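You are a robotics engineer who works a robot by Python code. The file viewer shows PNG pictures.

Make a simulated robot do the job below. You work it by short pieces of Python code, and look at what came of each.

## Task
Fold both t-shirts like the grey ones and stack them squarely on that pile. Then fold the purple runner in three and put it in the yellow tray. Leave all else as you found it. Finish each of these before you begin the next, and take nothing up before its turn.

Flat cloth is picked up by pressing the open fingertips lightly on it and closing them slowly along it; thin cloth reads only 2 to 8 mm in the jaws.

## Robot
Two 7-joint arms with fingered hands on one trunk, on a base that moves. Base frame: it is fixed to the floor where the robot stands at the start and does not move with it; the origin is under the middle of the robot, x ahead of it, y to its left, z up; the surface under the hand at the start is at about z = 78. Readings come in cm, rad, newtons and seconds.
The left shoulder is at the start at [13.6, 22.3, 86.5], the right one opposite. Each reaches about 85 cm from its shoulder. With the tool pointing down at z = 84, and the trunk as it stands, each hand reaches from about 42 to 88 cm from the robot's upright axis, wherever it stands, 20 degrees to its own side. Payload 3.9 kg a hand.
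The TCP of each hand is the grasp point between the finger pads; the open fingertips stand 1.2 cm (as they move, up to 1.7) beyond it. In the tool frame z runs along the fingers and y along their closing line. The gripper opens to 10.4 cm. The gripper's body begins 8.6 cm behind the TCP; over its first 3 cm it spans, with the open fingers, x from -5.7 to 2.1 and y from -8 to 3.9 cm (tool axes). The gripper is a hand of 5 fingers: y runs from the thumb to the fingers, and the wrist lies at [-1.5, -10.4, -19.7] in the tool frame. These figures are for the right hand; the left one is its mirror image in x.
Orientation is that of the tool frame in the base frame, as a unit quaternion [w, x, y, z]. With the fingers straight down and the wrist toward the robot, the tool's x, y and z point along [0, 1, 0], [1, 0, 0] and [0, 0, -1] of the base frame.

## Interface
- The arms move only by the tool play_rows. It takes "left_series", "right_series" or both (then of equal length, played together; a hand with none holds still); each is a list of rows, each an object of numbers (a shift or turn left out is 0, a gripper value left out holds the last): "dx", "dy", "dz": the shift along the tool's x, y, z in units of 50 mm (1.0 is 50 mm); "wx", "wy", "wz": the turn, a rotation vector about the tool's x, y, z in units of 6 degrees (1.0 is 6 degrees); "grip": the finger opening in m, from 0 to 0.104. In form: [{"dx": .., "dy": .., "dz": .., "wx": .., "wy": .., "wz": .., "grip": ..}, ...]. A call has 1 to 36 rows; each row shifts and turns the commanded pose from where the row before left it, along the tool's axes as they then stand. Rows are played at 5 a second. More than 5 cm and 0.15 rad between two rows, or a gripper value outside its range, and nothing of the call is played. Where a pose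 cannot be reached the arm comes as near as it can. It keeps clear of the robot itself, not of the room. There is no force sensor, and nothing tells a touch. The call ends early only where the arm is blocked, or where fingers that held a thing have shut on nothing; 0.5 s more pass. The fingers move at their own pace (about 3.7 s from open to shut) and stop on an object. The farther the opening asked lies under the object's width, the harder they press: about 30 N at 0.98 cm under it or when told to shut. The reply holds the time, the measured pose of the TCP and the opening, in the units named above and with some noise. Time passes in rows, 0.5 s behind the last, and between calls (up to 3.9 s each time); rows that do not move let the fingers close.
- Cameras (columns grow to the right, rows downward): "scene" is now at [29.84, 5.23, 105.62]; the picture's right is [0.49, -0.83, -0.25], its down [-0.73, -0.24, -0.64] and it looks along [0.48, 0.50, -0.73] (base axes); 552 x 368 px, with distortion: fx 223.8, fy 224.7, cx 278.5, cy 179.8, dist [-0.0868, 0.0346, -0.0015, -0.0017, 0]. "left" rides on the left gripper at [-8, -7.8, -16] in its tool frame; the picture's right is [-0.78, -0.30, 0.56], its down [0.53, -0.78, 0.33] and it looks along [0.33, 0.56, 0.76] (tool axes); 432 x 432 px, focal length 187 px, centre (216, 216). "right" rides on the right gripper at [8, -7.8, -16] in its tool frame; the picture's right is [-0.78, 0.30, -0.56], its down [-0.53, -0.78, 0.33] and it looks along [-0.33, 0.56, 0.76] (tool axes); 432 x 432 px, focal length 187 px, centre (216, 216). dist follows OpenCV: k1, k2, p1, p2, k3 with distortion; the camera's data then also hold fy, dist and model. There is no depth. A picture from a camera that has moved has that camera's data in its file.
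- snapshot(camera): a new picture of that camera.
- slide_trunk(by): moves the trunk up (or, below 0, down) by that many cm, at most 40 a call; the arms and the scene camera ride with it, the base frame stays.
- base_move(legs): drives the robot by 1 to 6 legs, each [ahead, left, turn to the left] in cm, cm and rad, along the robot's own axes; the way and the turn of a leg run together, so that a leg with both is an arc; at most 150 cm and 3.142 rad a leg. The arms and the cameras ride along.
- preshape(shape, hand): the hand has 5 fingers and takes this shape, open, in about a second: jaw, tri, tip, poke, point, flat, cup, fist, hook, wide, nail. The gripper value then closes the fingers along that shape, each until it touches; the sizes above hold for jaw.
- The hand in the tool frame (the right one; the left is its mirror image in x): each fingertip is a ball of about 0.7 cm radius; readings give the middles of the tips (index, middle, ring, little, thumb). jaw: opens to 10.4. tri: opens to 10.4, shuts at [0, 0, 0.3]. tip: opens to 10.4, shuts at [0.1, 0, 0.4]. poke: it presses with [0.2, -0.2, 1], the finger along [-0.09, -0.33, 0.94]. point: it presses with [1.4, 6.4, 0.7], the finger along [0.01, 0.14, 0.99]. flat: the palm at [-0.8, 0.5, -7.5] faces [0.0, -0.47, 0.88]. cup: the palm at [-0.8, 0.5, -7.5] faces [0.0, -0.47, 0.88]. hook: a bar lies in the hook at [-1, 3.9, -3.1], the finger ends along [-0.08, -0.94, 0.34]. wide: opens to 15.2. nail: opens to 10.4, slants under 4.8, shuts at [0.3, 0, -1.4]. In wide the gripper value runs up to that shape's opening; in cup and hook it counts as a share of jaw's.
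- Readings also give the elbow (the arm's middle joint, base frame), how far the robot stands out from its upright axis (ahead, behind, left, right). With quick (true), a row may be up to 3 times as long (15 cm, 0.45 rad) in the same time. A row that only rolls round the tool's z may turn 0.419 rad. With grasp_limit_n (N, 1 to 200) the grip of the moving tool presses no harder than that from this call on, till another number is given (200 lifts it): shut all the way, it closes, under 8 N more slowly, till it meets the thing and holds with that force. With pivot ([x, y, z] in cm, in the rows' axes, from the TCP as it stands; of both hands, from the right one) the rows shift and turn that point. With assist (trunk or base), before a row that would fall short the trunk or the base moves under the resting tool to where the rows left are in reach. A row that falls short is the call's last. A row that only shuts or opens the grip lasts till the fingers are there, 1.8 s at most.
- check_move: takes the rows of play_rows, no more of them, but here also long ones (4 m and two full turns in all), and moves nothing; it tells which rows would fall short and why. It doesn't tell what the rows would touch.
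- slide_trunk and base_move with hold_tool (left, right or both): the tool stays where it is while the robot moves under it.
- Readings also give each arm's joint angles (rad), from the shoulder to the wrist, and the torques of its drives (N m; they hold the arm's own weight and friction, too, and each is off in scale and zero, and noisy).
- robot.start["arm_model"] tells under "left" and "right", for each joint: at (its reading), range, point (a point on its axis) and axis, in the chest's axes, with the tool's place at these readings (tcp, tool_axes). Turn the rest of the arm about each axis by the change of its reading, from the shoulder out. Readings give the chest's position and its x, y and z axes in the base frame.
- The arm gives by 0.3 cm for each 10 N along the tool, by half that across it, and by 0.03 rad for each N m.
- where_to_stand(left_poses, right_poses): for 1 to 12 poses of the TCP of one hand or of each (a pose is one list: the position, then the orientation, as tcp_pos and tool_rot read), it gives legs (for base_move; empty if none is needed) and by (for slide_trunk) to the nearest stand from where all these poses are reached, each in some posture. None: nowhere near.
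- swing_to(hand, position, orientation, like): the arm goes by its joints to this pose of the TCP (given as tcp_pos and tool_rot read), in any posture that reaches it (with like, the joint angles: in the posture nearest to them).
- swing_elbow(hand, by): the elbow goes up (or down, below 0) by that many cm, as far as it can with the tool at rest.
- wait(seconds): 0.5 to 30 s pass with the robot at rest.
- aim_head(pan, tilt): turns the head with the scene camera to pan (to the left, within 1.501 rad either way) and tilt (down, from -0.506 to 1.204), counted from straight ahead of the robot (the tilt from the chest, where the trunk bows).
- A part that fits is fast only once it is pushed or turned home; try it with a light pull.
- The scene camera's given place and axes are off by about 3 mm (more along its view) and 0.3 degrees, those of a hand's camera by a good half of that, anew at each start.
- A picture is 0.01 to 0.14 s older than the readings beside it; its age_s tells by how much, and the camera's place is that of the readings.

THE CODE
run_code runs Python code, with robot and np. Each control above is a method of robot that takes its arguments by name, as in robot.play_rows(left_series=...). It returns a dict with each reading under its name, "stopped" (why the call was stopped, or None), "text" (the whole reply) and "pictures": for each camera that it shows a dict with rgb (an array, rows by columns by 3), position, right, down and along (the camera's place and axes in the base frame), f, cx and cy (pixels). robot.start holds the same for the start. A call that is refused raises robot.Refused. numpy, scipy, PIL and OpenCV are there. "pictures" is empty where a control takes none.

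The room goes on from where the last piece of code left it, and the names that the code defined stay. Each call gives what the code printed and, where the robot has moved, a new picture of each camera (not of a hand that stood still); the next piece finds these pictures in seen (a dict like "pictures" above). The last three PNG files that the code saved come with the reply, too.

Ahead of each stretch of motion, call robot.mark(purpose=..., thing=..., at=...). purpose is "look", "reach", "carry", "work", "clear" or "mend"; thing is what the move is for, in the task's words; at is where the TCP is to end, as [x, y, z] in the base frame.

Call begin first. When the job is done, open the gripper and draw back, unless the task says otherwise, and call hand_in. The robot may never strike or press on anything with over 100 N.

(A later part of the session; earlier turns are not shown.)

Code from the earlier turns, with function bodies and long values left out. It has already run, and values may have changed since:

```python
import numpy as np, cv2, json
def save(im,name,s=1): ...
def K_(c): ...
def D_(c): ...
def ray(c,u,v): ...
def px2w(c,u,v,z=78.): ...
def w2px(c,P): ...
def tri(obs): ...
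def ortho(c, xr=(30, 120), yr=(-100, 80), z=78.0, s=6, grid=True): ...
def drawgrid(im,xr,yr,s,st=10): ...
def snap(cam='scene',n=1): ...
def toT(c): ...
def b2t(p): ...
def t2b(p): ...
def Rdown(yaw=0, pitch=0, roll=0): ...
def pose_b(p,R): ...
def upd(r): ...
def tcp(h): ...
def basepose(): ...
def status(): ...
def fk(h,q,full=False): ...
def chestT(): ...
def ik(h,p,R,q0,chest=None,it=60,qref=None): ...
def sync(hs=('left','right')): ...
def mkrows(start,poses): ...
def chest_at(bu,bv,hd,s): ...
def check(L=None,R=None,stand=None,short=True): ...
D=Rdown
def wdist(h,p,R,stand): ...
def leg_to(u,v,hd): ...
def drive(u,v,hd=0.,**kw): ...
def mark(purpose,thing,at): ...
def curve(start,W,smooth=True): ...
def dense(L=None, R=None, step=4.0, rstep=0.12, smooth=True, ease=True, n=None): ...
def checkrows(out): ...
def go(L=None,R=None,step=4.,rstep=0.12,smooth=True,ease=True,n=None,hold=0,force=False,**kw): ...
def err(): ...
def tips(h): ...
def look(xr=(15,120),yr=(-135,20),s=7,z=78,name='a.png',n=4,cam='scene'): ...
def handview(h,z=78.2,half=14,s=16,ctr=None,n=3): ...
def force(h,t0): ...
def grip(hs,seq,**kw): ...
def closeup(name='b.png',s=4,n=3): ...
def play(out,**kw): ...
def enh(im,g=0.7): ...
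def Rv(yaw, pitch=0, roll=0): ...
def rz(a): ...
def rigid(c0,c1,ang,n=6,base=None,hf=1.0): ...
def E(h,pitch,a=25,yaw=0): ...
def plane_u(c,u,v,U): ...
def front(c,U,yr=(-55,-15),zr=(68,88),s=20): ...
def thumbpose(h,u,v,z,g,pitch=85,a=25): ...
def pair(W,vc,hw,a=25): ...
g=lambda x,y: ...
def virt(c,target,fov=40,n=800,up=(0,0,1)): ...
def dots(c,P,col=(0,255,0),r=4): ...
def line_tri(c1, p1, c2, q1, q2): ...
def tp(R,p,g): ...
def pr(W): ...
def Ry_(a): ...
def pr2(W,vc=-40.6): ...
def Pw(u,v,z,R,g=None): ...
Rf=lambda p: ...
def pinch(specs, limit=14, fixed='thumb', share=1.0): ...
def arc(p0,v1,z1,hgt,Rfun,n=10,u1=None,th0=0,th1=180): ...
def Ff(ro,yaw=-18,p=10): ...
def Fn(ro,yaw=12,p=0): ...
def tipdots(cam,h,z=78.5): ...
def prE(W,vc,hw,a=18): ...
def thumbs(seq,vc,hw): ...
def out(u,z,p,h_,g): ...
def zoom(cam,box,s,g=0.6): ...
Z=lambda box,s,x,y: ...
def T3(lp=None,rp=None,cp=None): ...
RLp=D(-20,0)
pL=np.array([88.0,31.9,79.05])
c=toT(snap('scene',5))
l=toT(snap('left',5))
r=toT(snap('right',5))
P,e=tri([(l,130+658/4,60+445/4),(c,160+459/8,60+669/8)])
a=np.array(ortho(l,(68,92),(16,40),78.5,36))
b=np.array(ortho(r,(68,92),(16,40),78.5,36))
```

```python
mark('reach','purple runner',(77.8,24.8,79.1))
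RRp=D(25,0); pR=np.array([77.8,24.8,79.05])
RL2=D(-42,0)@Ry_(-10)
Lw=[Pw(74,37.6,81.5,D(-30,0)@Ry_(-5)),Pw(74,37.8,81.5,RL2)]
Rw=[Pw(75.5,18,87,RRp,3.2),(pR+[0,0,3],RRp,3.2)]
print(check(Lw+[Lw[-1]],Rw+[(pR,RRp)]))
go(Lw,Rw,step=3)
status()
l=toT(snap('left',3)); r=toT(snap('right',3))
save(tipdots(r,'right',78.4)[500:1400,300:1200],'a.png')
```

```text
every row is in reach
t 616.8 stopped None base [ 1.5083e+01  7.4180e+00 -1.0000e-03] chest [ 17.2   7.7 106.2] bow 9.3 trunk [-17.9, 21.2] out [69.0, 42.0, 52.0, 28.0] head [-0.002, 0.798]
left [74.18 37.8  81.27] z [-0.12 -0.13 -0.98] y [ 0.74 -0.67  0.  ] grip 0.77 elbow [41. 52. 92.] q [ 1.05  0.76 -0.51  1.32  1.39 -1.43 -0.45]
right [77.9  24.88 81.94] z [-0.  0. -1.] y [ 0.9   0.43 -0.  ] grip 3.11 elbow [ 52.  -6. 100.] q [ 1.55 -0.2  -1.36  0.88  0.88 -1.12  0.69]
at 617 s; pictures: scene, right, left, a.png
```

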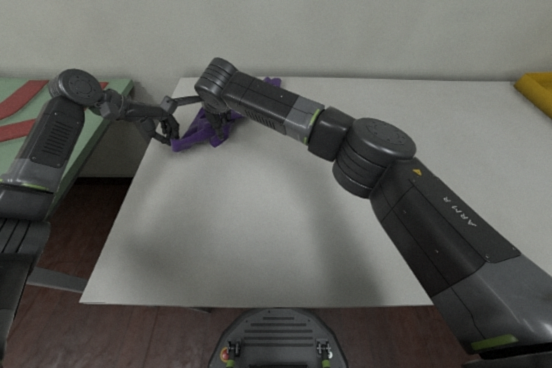

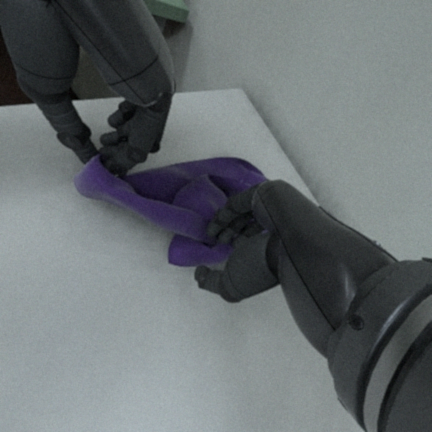

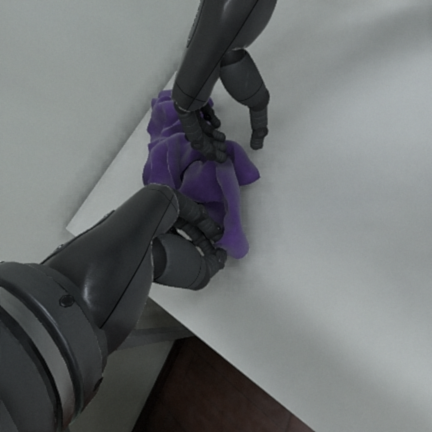

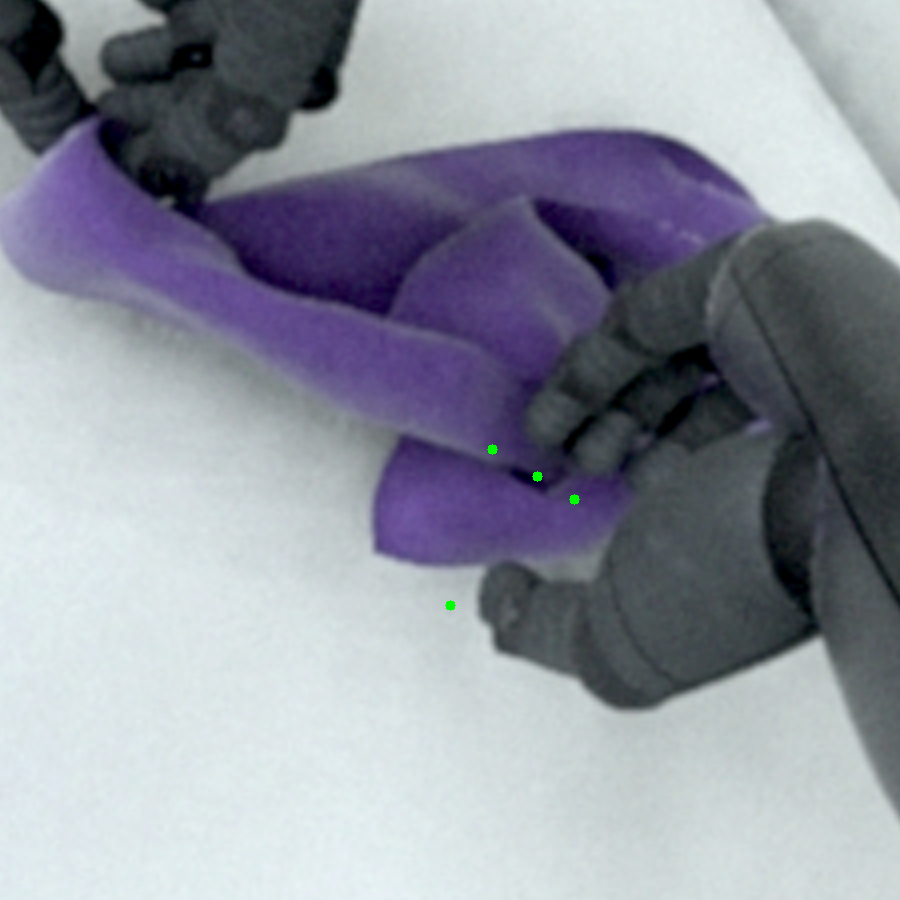

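```python
pR=np.array([77.15,24.9,79.05])
go(None,[(pR+[0,0,1.8],RRp,2.6),(pR,RRp,2.6)],step=0.8)
r=toT(snap('right',3)); a=zoom(r,(110,170,280,340),5)
pinch({'right':(pR,RRp,2.6)},fixed=None,limit=12)
grip(('right',),[0],grasp_limit_n=12)
status()
r=toT(snap('right',3)); b=zoom(r,(110,170,280,340),5)
save(np.concatenate([a,b],1),'a.png')
```

```text
t 621.6 stopped None base [1.5083e+01 7.4180e+00 1.0000e-03] chest [ 17.2   7.7 106.1] bow 9.4 trunk [-17.9, 21.2] out [67.0, 42.0, 52.0, 28.0] head [-0.002, 0.798]
left [74.12 37.79 81.32] z [-0.12 -0.13 -0.98] y [ 0.74 -0.67 -0.  ] grip 0.77 elbow [41. 52. 91.] q [ 1.05  0.76 -0.51  1.32  1.39 -1.43 -0.45]
right [77.26 25.04 79.27] z [-0.    0.01 -1.  ] y [0.9  0.43 0.  ] grip 0.66 elbow [ 52.  -7. 100.] q [ 1.57 -0.18 -1.52  0.9   0.96 -1.03  0.77]
at 622 s; pictures: scene, right, a.png
```

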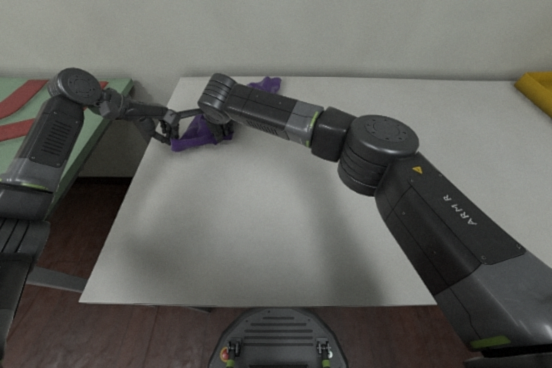

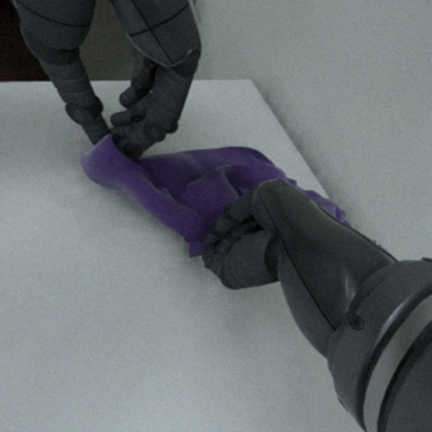

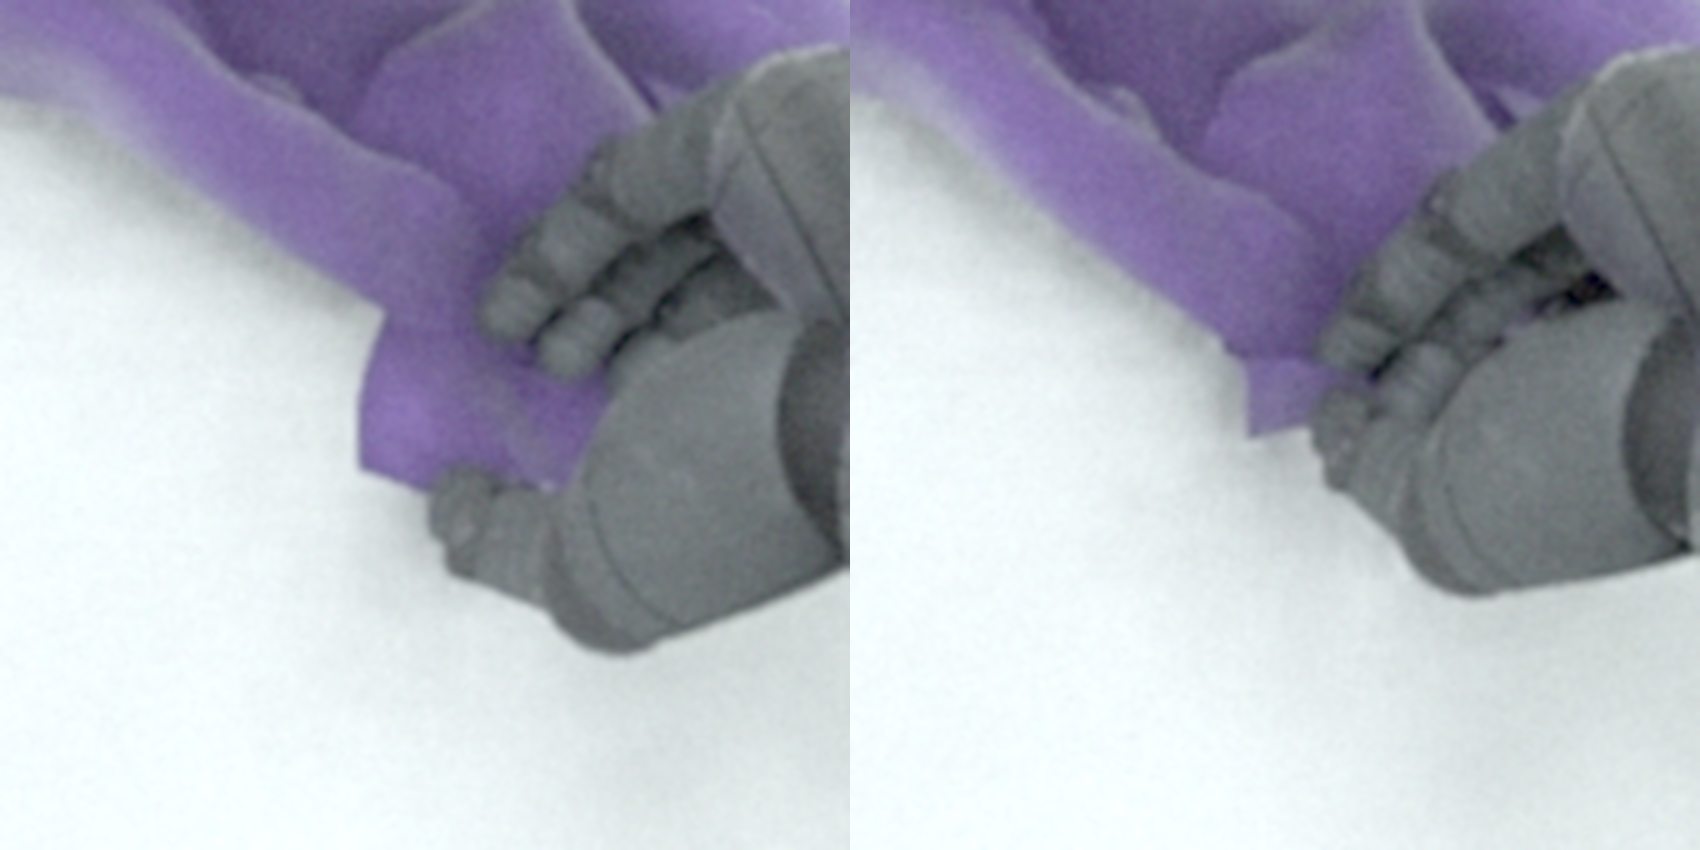

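```python
mark('work','purple runner',(68,18,96))
Lw=[Pw(74,37,84,RL2),Pw(71.5,31.5,90,D(-28,8)@Ry_(-16)),Pw(69,25.5,96,D(-15,15)@Ry_(-22))]
Rw=[Pw(76.3,23.6,82.5,RRp),Pw(72.5,17,89.5,D(20,8)@Ry_(12)),Pw(69,10.5,96,D(15,15)@Ry_(22))]
print(check(Lw,Rw))
go(Lw,Rw,step=2.2)
status()
c=toT(snap('scene',5)); l=toT(snap('left',5)); r=toT(snap('right',5))
save(np.concatenate([zoom(l,(130,90,432,390),2.8),zoom(r,(0,90,302,390),2.8)],1),'a.png')
save(zoom(c,(160,50,330,190),6),'c.png')
```

```text
every row is in reach
t 624.9 stopped None base [1.5083e+01 7.4180e+00 1.0000e-03] chest [ 17.2   7.5 106.1] bow 9.4 trunk [-17.9, 21.2] out [59.0, 42.0, 54.0, 45.0] head [-0.002, 0.798]
left [69.09 25.47 95.86] z [ 0.13 -0.42 -0.9 ] y [ 0.93 -0.25  0.26] grip 0.73 elbow [39. 53. 91.] q [ 1.    0.81 -0.39  2.    1.16 -1.31  0.57]
right [69.07 10.47 95.93] z [ 0.13  0.42 -0.9 ] y [0.93 0.25 0.26] grip 0.56 elbow [ 50. -30. 102.] q [ 1.61  0.55 -1.25  1.95  0.88 -1.13  1.28]
at 625 s; pictures: scene, right, left, a.png, c.png
```

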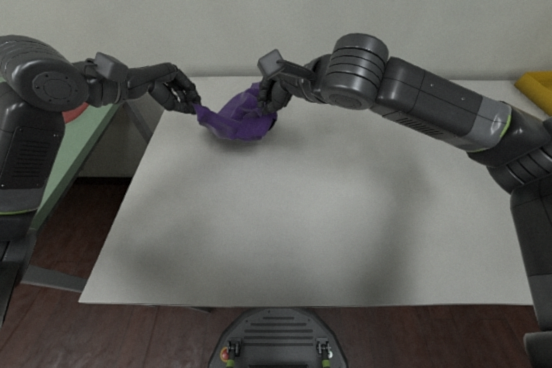

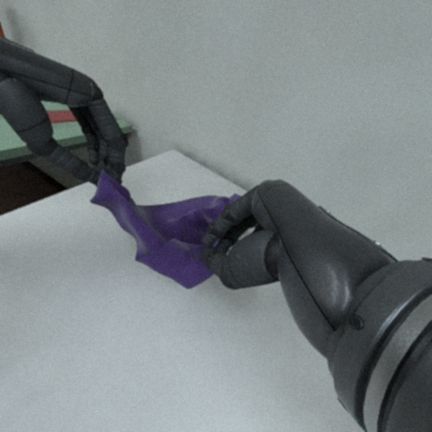

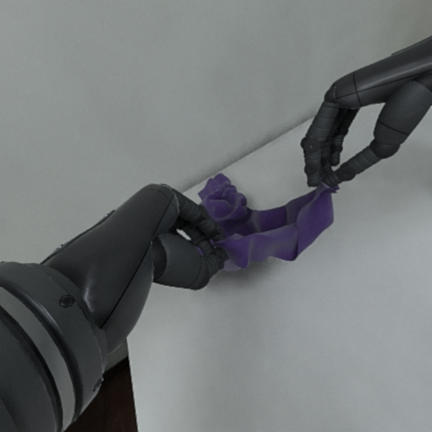

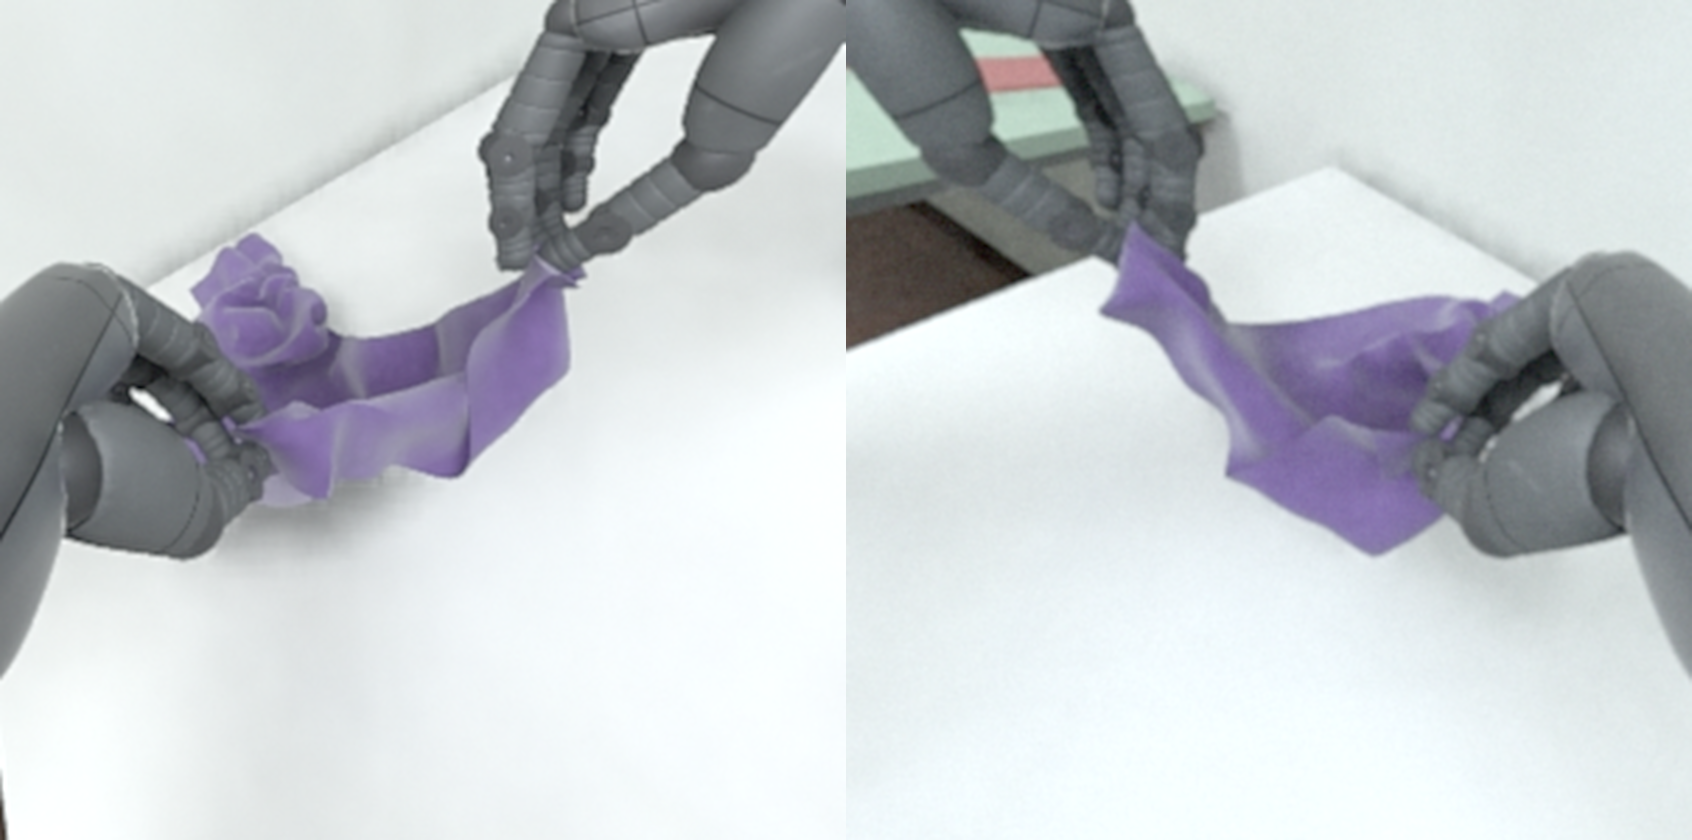

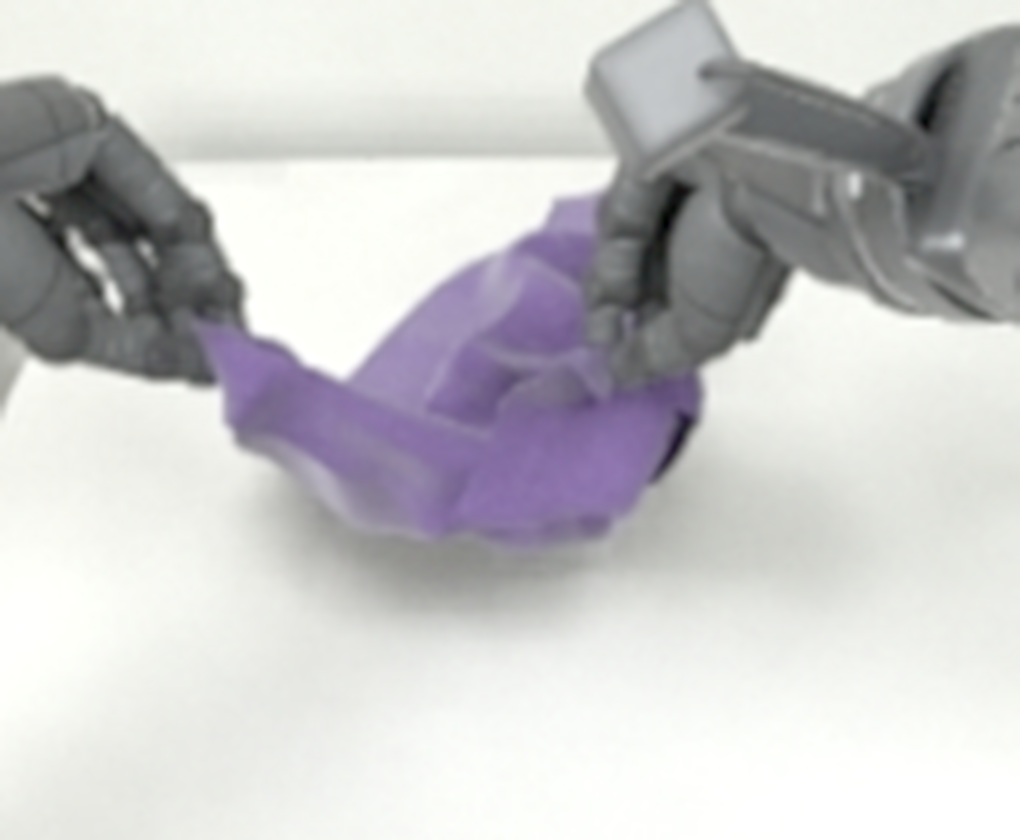

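```python
vc=12.0
Lw=[Pw(70,15.5+8.4,104,E('left',32,25,0)),Pw(71,vc+9.0,114,E('left',52,25,0))]
Rw=[Pw(70,15.5-8.4,104,E('right',32,25,0)),Pw(71,vc-9.0,114,E('right',52,25,0))]
print(check(Lw,Rw))
go(Lw,Rw,step=3)
r_=robot.slide_trunk(by=20.8); upd(r_); sync(); print(r_['stopped'])
status()
c=toT(snap('scene',5)); l=toT(snap('left',5)); r=toT(snap('right',5))
save(np.concatenate([zoom(l,(130,130,432,432),2.8),zoom(r,(0,130,302,432),2.8)],1),'a.png')
save(zoom(c,(180,0,360,220),5),'c.png')
```

```text
every row is in reach
None
t 631.4 stopped None base [1.5083e+01 7.4180e+00 1.0000e-03] chest [ 12.5   7.5 127.3] bow 0.1 trunk [-38.7, 0.4] out [58.0, 30.0, 44.0, 41.0] head [-0.002, 0.798]
left [ 71.15  20.93 134.55] z [ 0.71 -0.42 -0.56] y [ 0.61 -0.    0.79] grip 0.7 elbow [ 41.  44. 112.] q [ 0.95  0.48 -0.34  2.06  0.49 -1.13  0.67]
right [ 71.18   3.07 134.59] z [ 0.72  0.42 -0.56] y [0.61 0.   0.79] grip 0.53 elbow [ 44. -26. 115.] q [ 1.1   0.4  -0.63  2.02  0.26 -1.18  0.93]
at 632 s; pictures: scene, right, left, a.png, c.png
```

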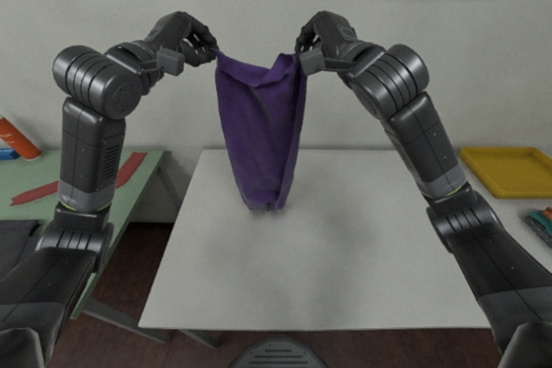

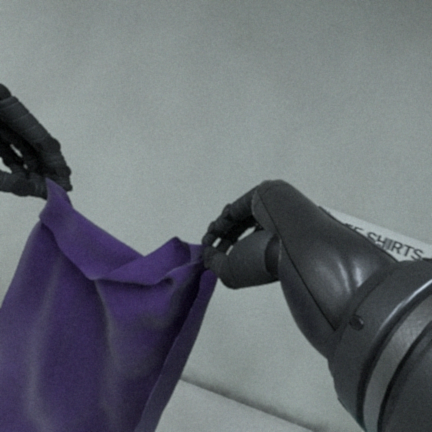

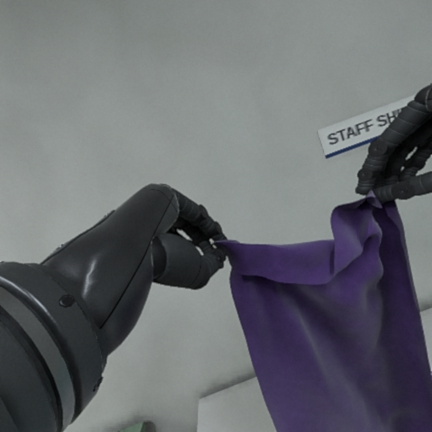

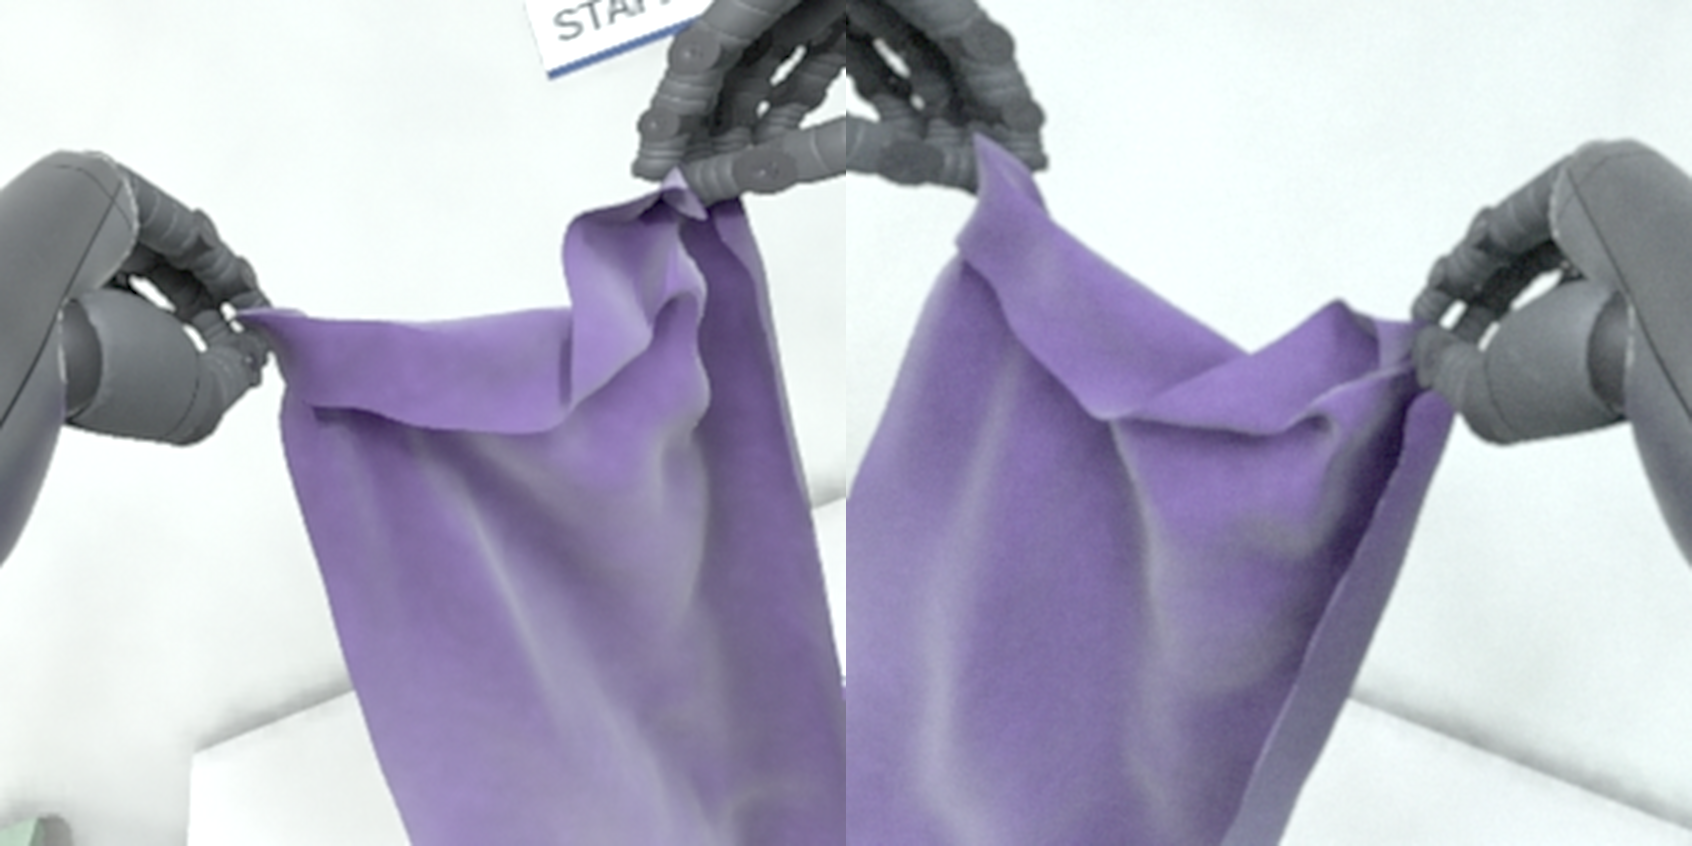

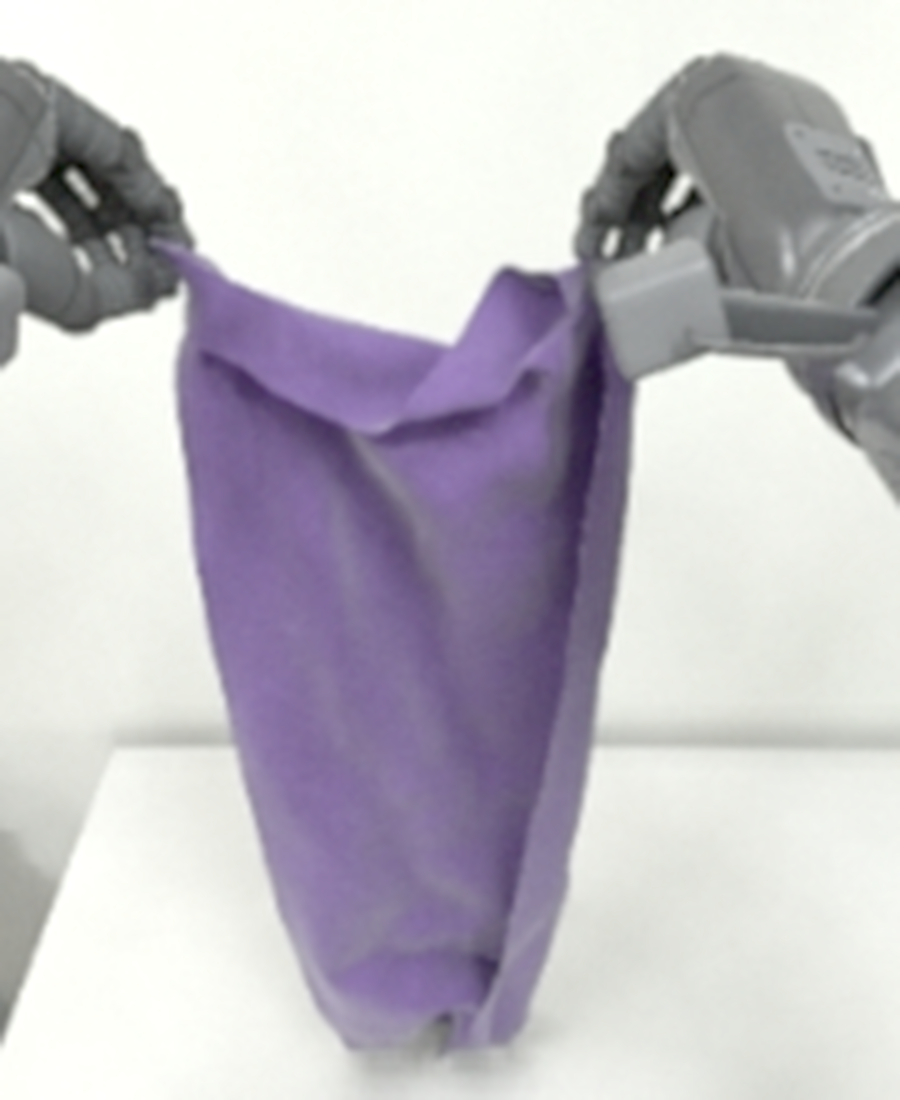

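```python
Lw=[Pw(70,vc+10.0,144,E('left',60,25,0)),Pw(68,vc+10.6,156,E('left',70,25,0))]
Rw=[Pw(70,vc-10.0,144,E('right',60,25,0)),Pw(68,vc-10.6,156,E('right',70,25,0))]
print(check(Lw,Rw))
go(Lw,Rw,step=3.5)
status()
c=toT(snap('scene',5)); l=toT(snap('left',5)); r=toT(snap('right',5))
save(np.concatenate([zoom(l,(130,130,432,432),2.8),zoom(r,(0,130,302,432),2.8)],1),'a.png')
save(zoom(c,(180,0,360,260),4),'c.png')
```

```text
every row is in reach
t 634.0 stopped None base [1.5083e+01 7.4180e+00 1.0000e-03] chest [ 12.5   7.5 127.3] bow 0.1 trunk [-38.7, 0.4] out [55.0, 30.0, 43.0, 40.0] head [-0.002, 0.798]
left [ 68.12  22.67 156.09] z [ 0.85 -0.43 -0.31] y [0.35 0.   0.94] grip 0.7 elbow [ 46.  43. 124.] q [ 1.4   0.44 -0.3   1.88  0.57 -1.13  0.56]
right [ 68.1    1.25 156.14] z [ 0.85  0.43 -0.31] y [ 0.35 -0.    0.94] grip 0.53 elbow [ 48. -25. 127.] q [ 1.5   0.34 -0.53  1.86  0.38 -1.15  0.78]
at 636 s; pictures: scene, right, left, a.png, c.png
```

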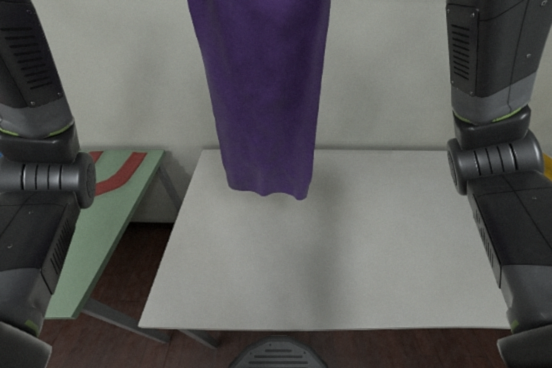

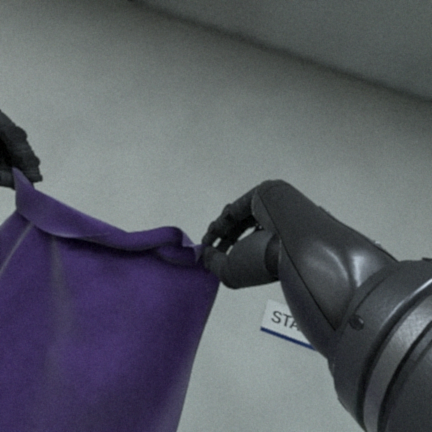

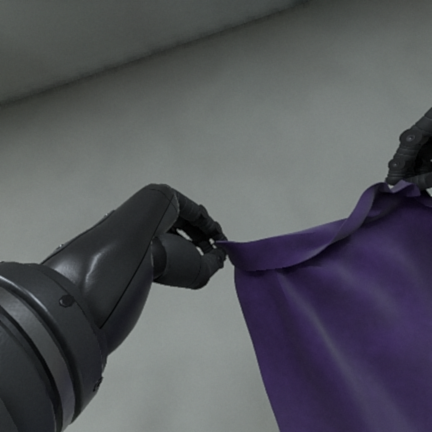

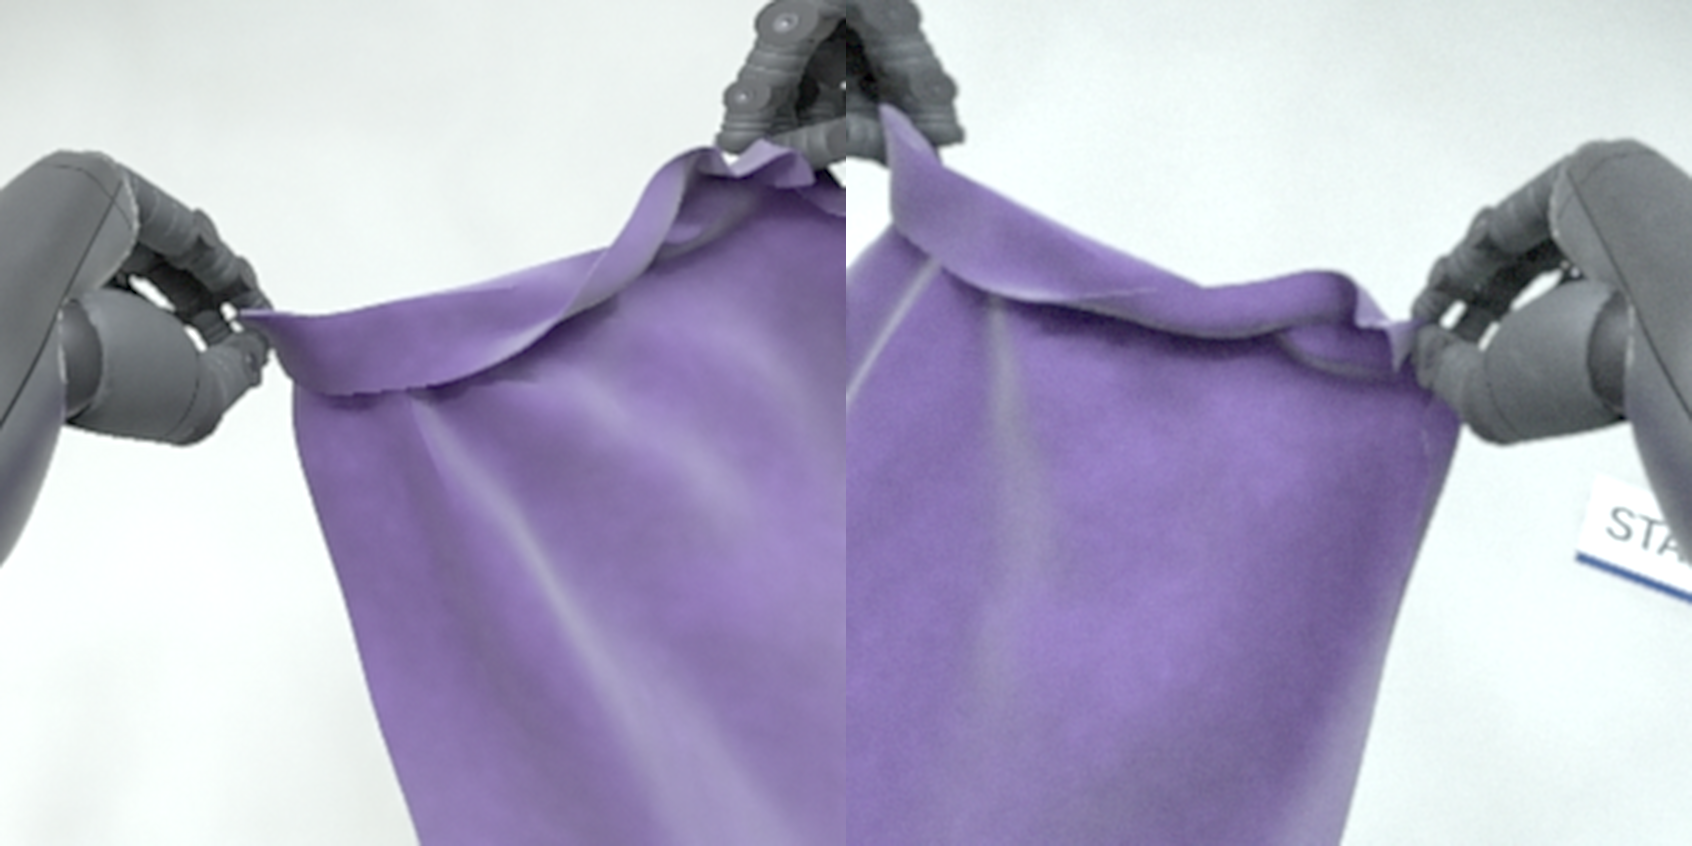

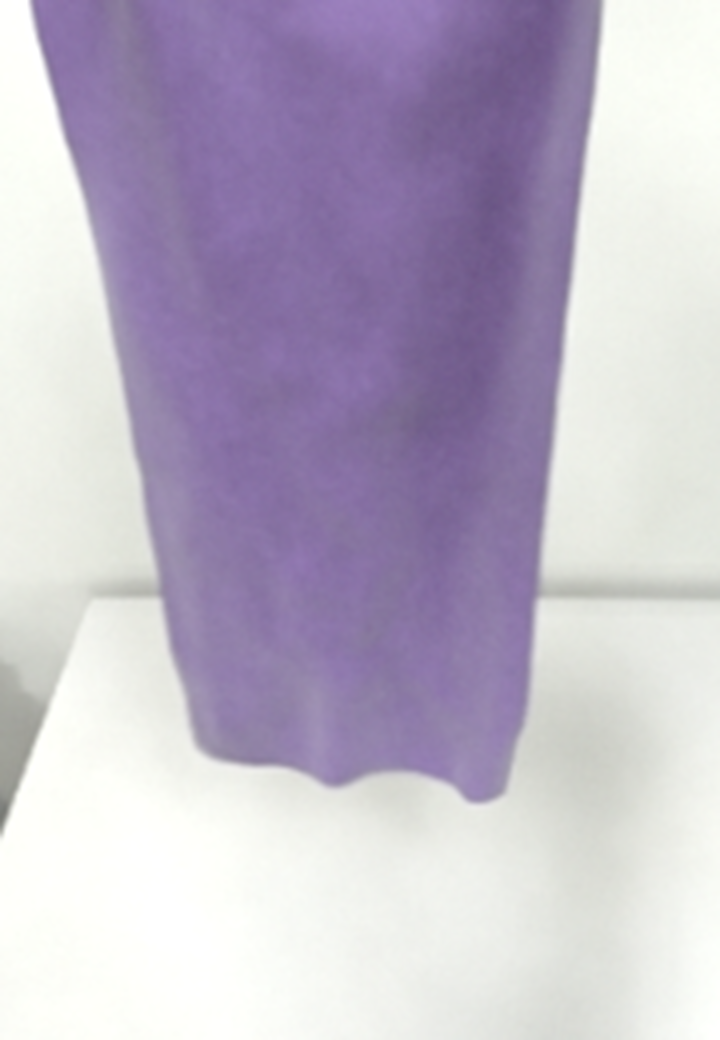

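```python
c=toT(snap('scene',5))
for p in [(229,187),(245,190.5),(264,196),(280,192.5),(300,200),(307,198),(311,178),(188,0),(330,0),(210,100),(319,100)]:
    print(p,np.round(plane_u(c,*p,68.5),1))
save(enh(np.array(front(c,68.5,(-10,35),(78,145),14)),0.7),'a.png')
print(c['position'])
```

```text
(229, 187) [68.5 22.6 98.2]
(245, 190.5) [68.5 17.9 96.6]
(264, 196) [68.5 12.1 93.9]
(280, 192.5) [68.5  7.  95.6]
(300, 200) [68.5  0.5 91.9]
(307, 198) [68.5 -1.7 92.9]
(311, 178) [ 68.5  -2.  102.1]
(188, 0) [ 68.5  22.4 143.8]
(330, 0) [ 68.5  -1.1 143.8]
(210, 100) [ 68.5  22.4 126.1]
(319, 100) [ 68.5  -1.3 126.1]
[ 22.66447054   7.50229132 148.55      ]
at 636 s; pictures: a.png
```

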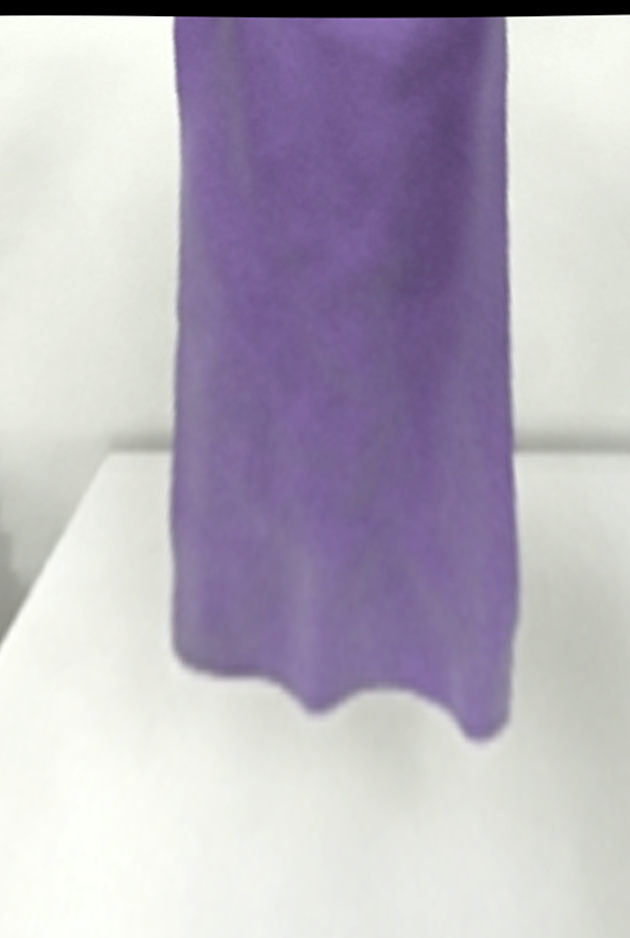

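```python
vc=11.9; hw=11.1
L1,R1=prE([(82,151,72),(92,144,72),(91,140.5,70),(88,137.5,67),(76,126,55),(64,114.5,42)],vc,hw,25)
print(check(L1,R1))
L2,R2=prE([(64,114.5,42),(48,98.5,48),(36,86.5,60),(32,81,68)],vc,hw,25)
print(check(L2,R2,stand=(-19,10,0,20)))
mark('work','purple runner',(32,11.9,81))
go(L1,R1,step=3.2)
status()
c=toT(snap('scene',4))
save(zoom(c,(180,60,360,290),4),'c.png')
```

```text
every row is in reach
every row is in reach
t 641.7 stopped None base [1.5083e+01 7.4180e+00 1.0000e-03] chest [ 12.4   7.5 127.3] bow 0.0 trunk [-38.7, 0.4] out [51.0, 30.0, 45.0, 42.0] head [-0.002, 0.798]
left [ 63.94  22.97 114.55] z [ 0.6  -0.42 -0.68] y [ 0.75 -0.    0.66] grip 0.7 elbow [ 26.  45. 100.] q [ 0.28  0.49 -0.17  2.31  0.42 -0.97  0.58]
right [ 63.78   0.82 114.65] z [ 0.61  0.42 -0.67] y [ 0.74 -0.    0.67] grip 0.53 elbow [ 31. -28. 101.] q [ 0.45  0.43 -0.52  2.3   0.07 -1.07  0.86]
at 642 s; pictures: scene, right, left, c.png
```

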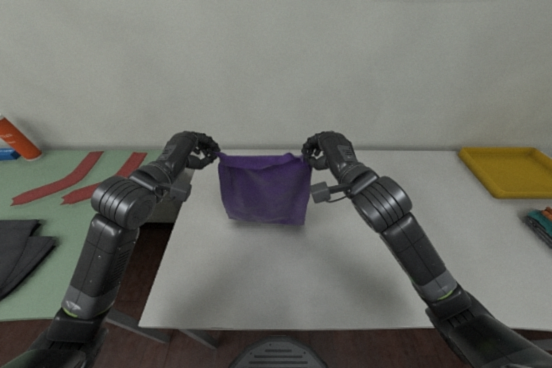

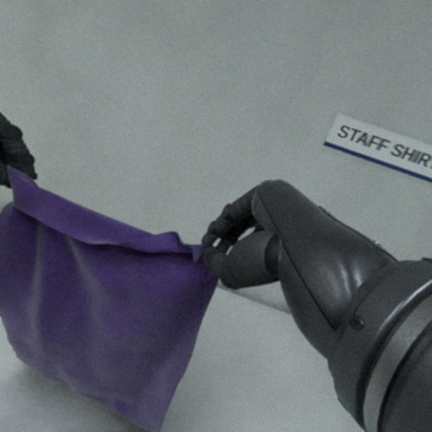

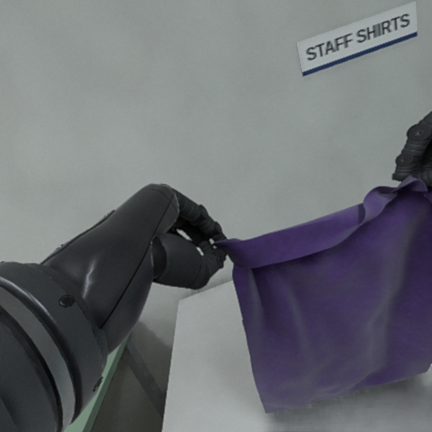

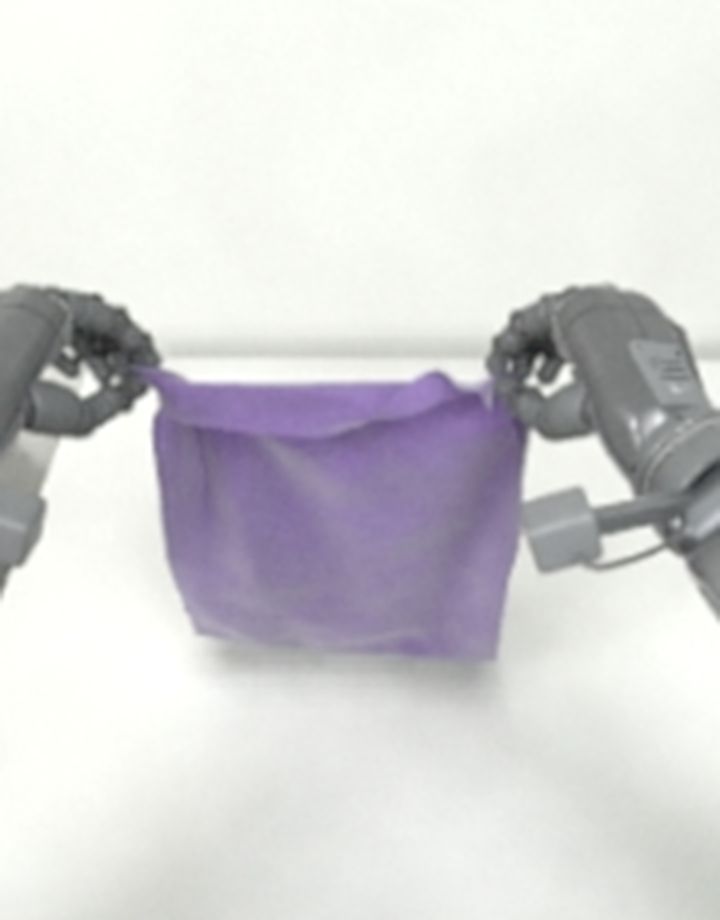

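```python
drive(-18,10.5,0.0,hold_tool='both')
r_=robot.slide_trunk(by=-17,hold_tool='both'); upd(r_); print(r_['stopped'])
status(); err()
L2,R2=prE([(48,98.5,48),(37,87.5,60),(33,82.5,66)],vc,hw,25)
go(L2,R2,step=3.0)
status()
look((20,110),(-15,40),s=11,z=78.3,name='a.png')
c=toT(snap('scene',4))
save(zoom(c,(190,50,370,230),6),'c.png')
```

```text
None
t 652.6 stopped None base [-1.7826e+01  1.0672e+01  7.0000e-03] chest [-17.2  10.4 110.3] bow 6.4 trunk [-21.6, 17.5] out [85.0, 41.0, 35.0, 37.0] head [-0.002, 0.798]
left [ 64.18  22.97 114.61] z [ 0.6  -0.42 -0.68] y [ 0.75 -0.    0.67] grip 0.7 elbow [ 18.  39. 106.] q [ 1.52  0.21 -0.53  0.84  0.79 -0.69  0.22]
right [ 64.06   0.73 114.65] z [ 0.6   0.43 -0.67] y [ 0.75 -0.    0.67] grip 0.53 elbow [ 18. -19. 109.] q [ 1.6   0.27 -0.87  0.85  0.88 -0.58  0.46]
left meas [ 64.18  22.97 114.61] meas-cmd [-0.17 -0.01  0.15] rot 0.002 grip 0.7
right meas [ 64.06   0.73 114.65] meas-cmd [-0.2  -0.03  0.12] rot 0.003 grip 0.53
t 657.9 stopped None base [-1.7826e+01  1.0672e+01  7.0000e-03] chest [-17.5  10.4 110. ] bow 6.3 trunk [-21.6, 17.5] out [53.0, 41.0, 38.0, 33.0] head [-0.002, 0.798]
left [32.76 23.   82.59] z [ 0.83 -0.42 -0.36] y [0.4  0.   0.92] grip 0.7 elbow [-16.  42.  78.] q [-0.03  0.29 -0.24  1.91 -0.04  0.14  0.47]
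right [32.84  0.8  82.65] z [ 0.83  0.42 -0.37] y [0.41 0.   0.91] grip 0.53 elbow [-16. -16.  77.] q [-0.04  0.15 -0.22  1.92 -0.65  0.13  0.96]
at 658 s; pictures: scene, right, left, a.png, c.png
```

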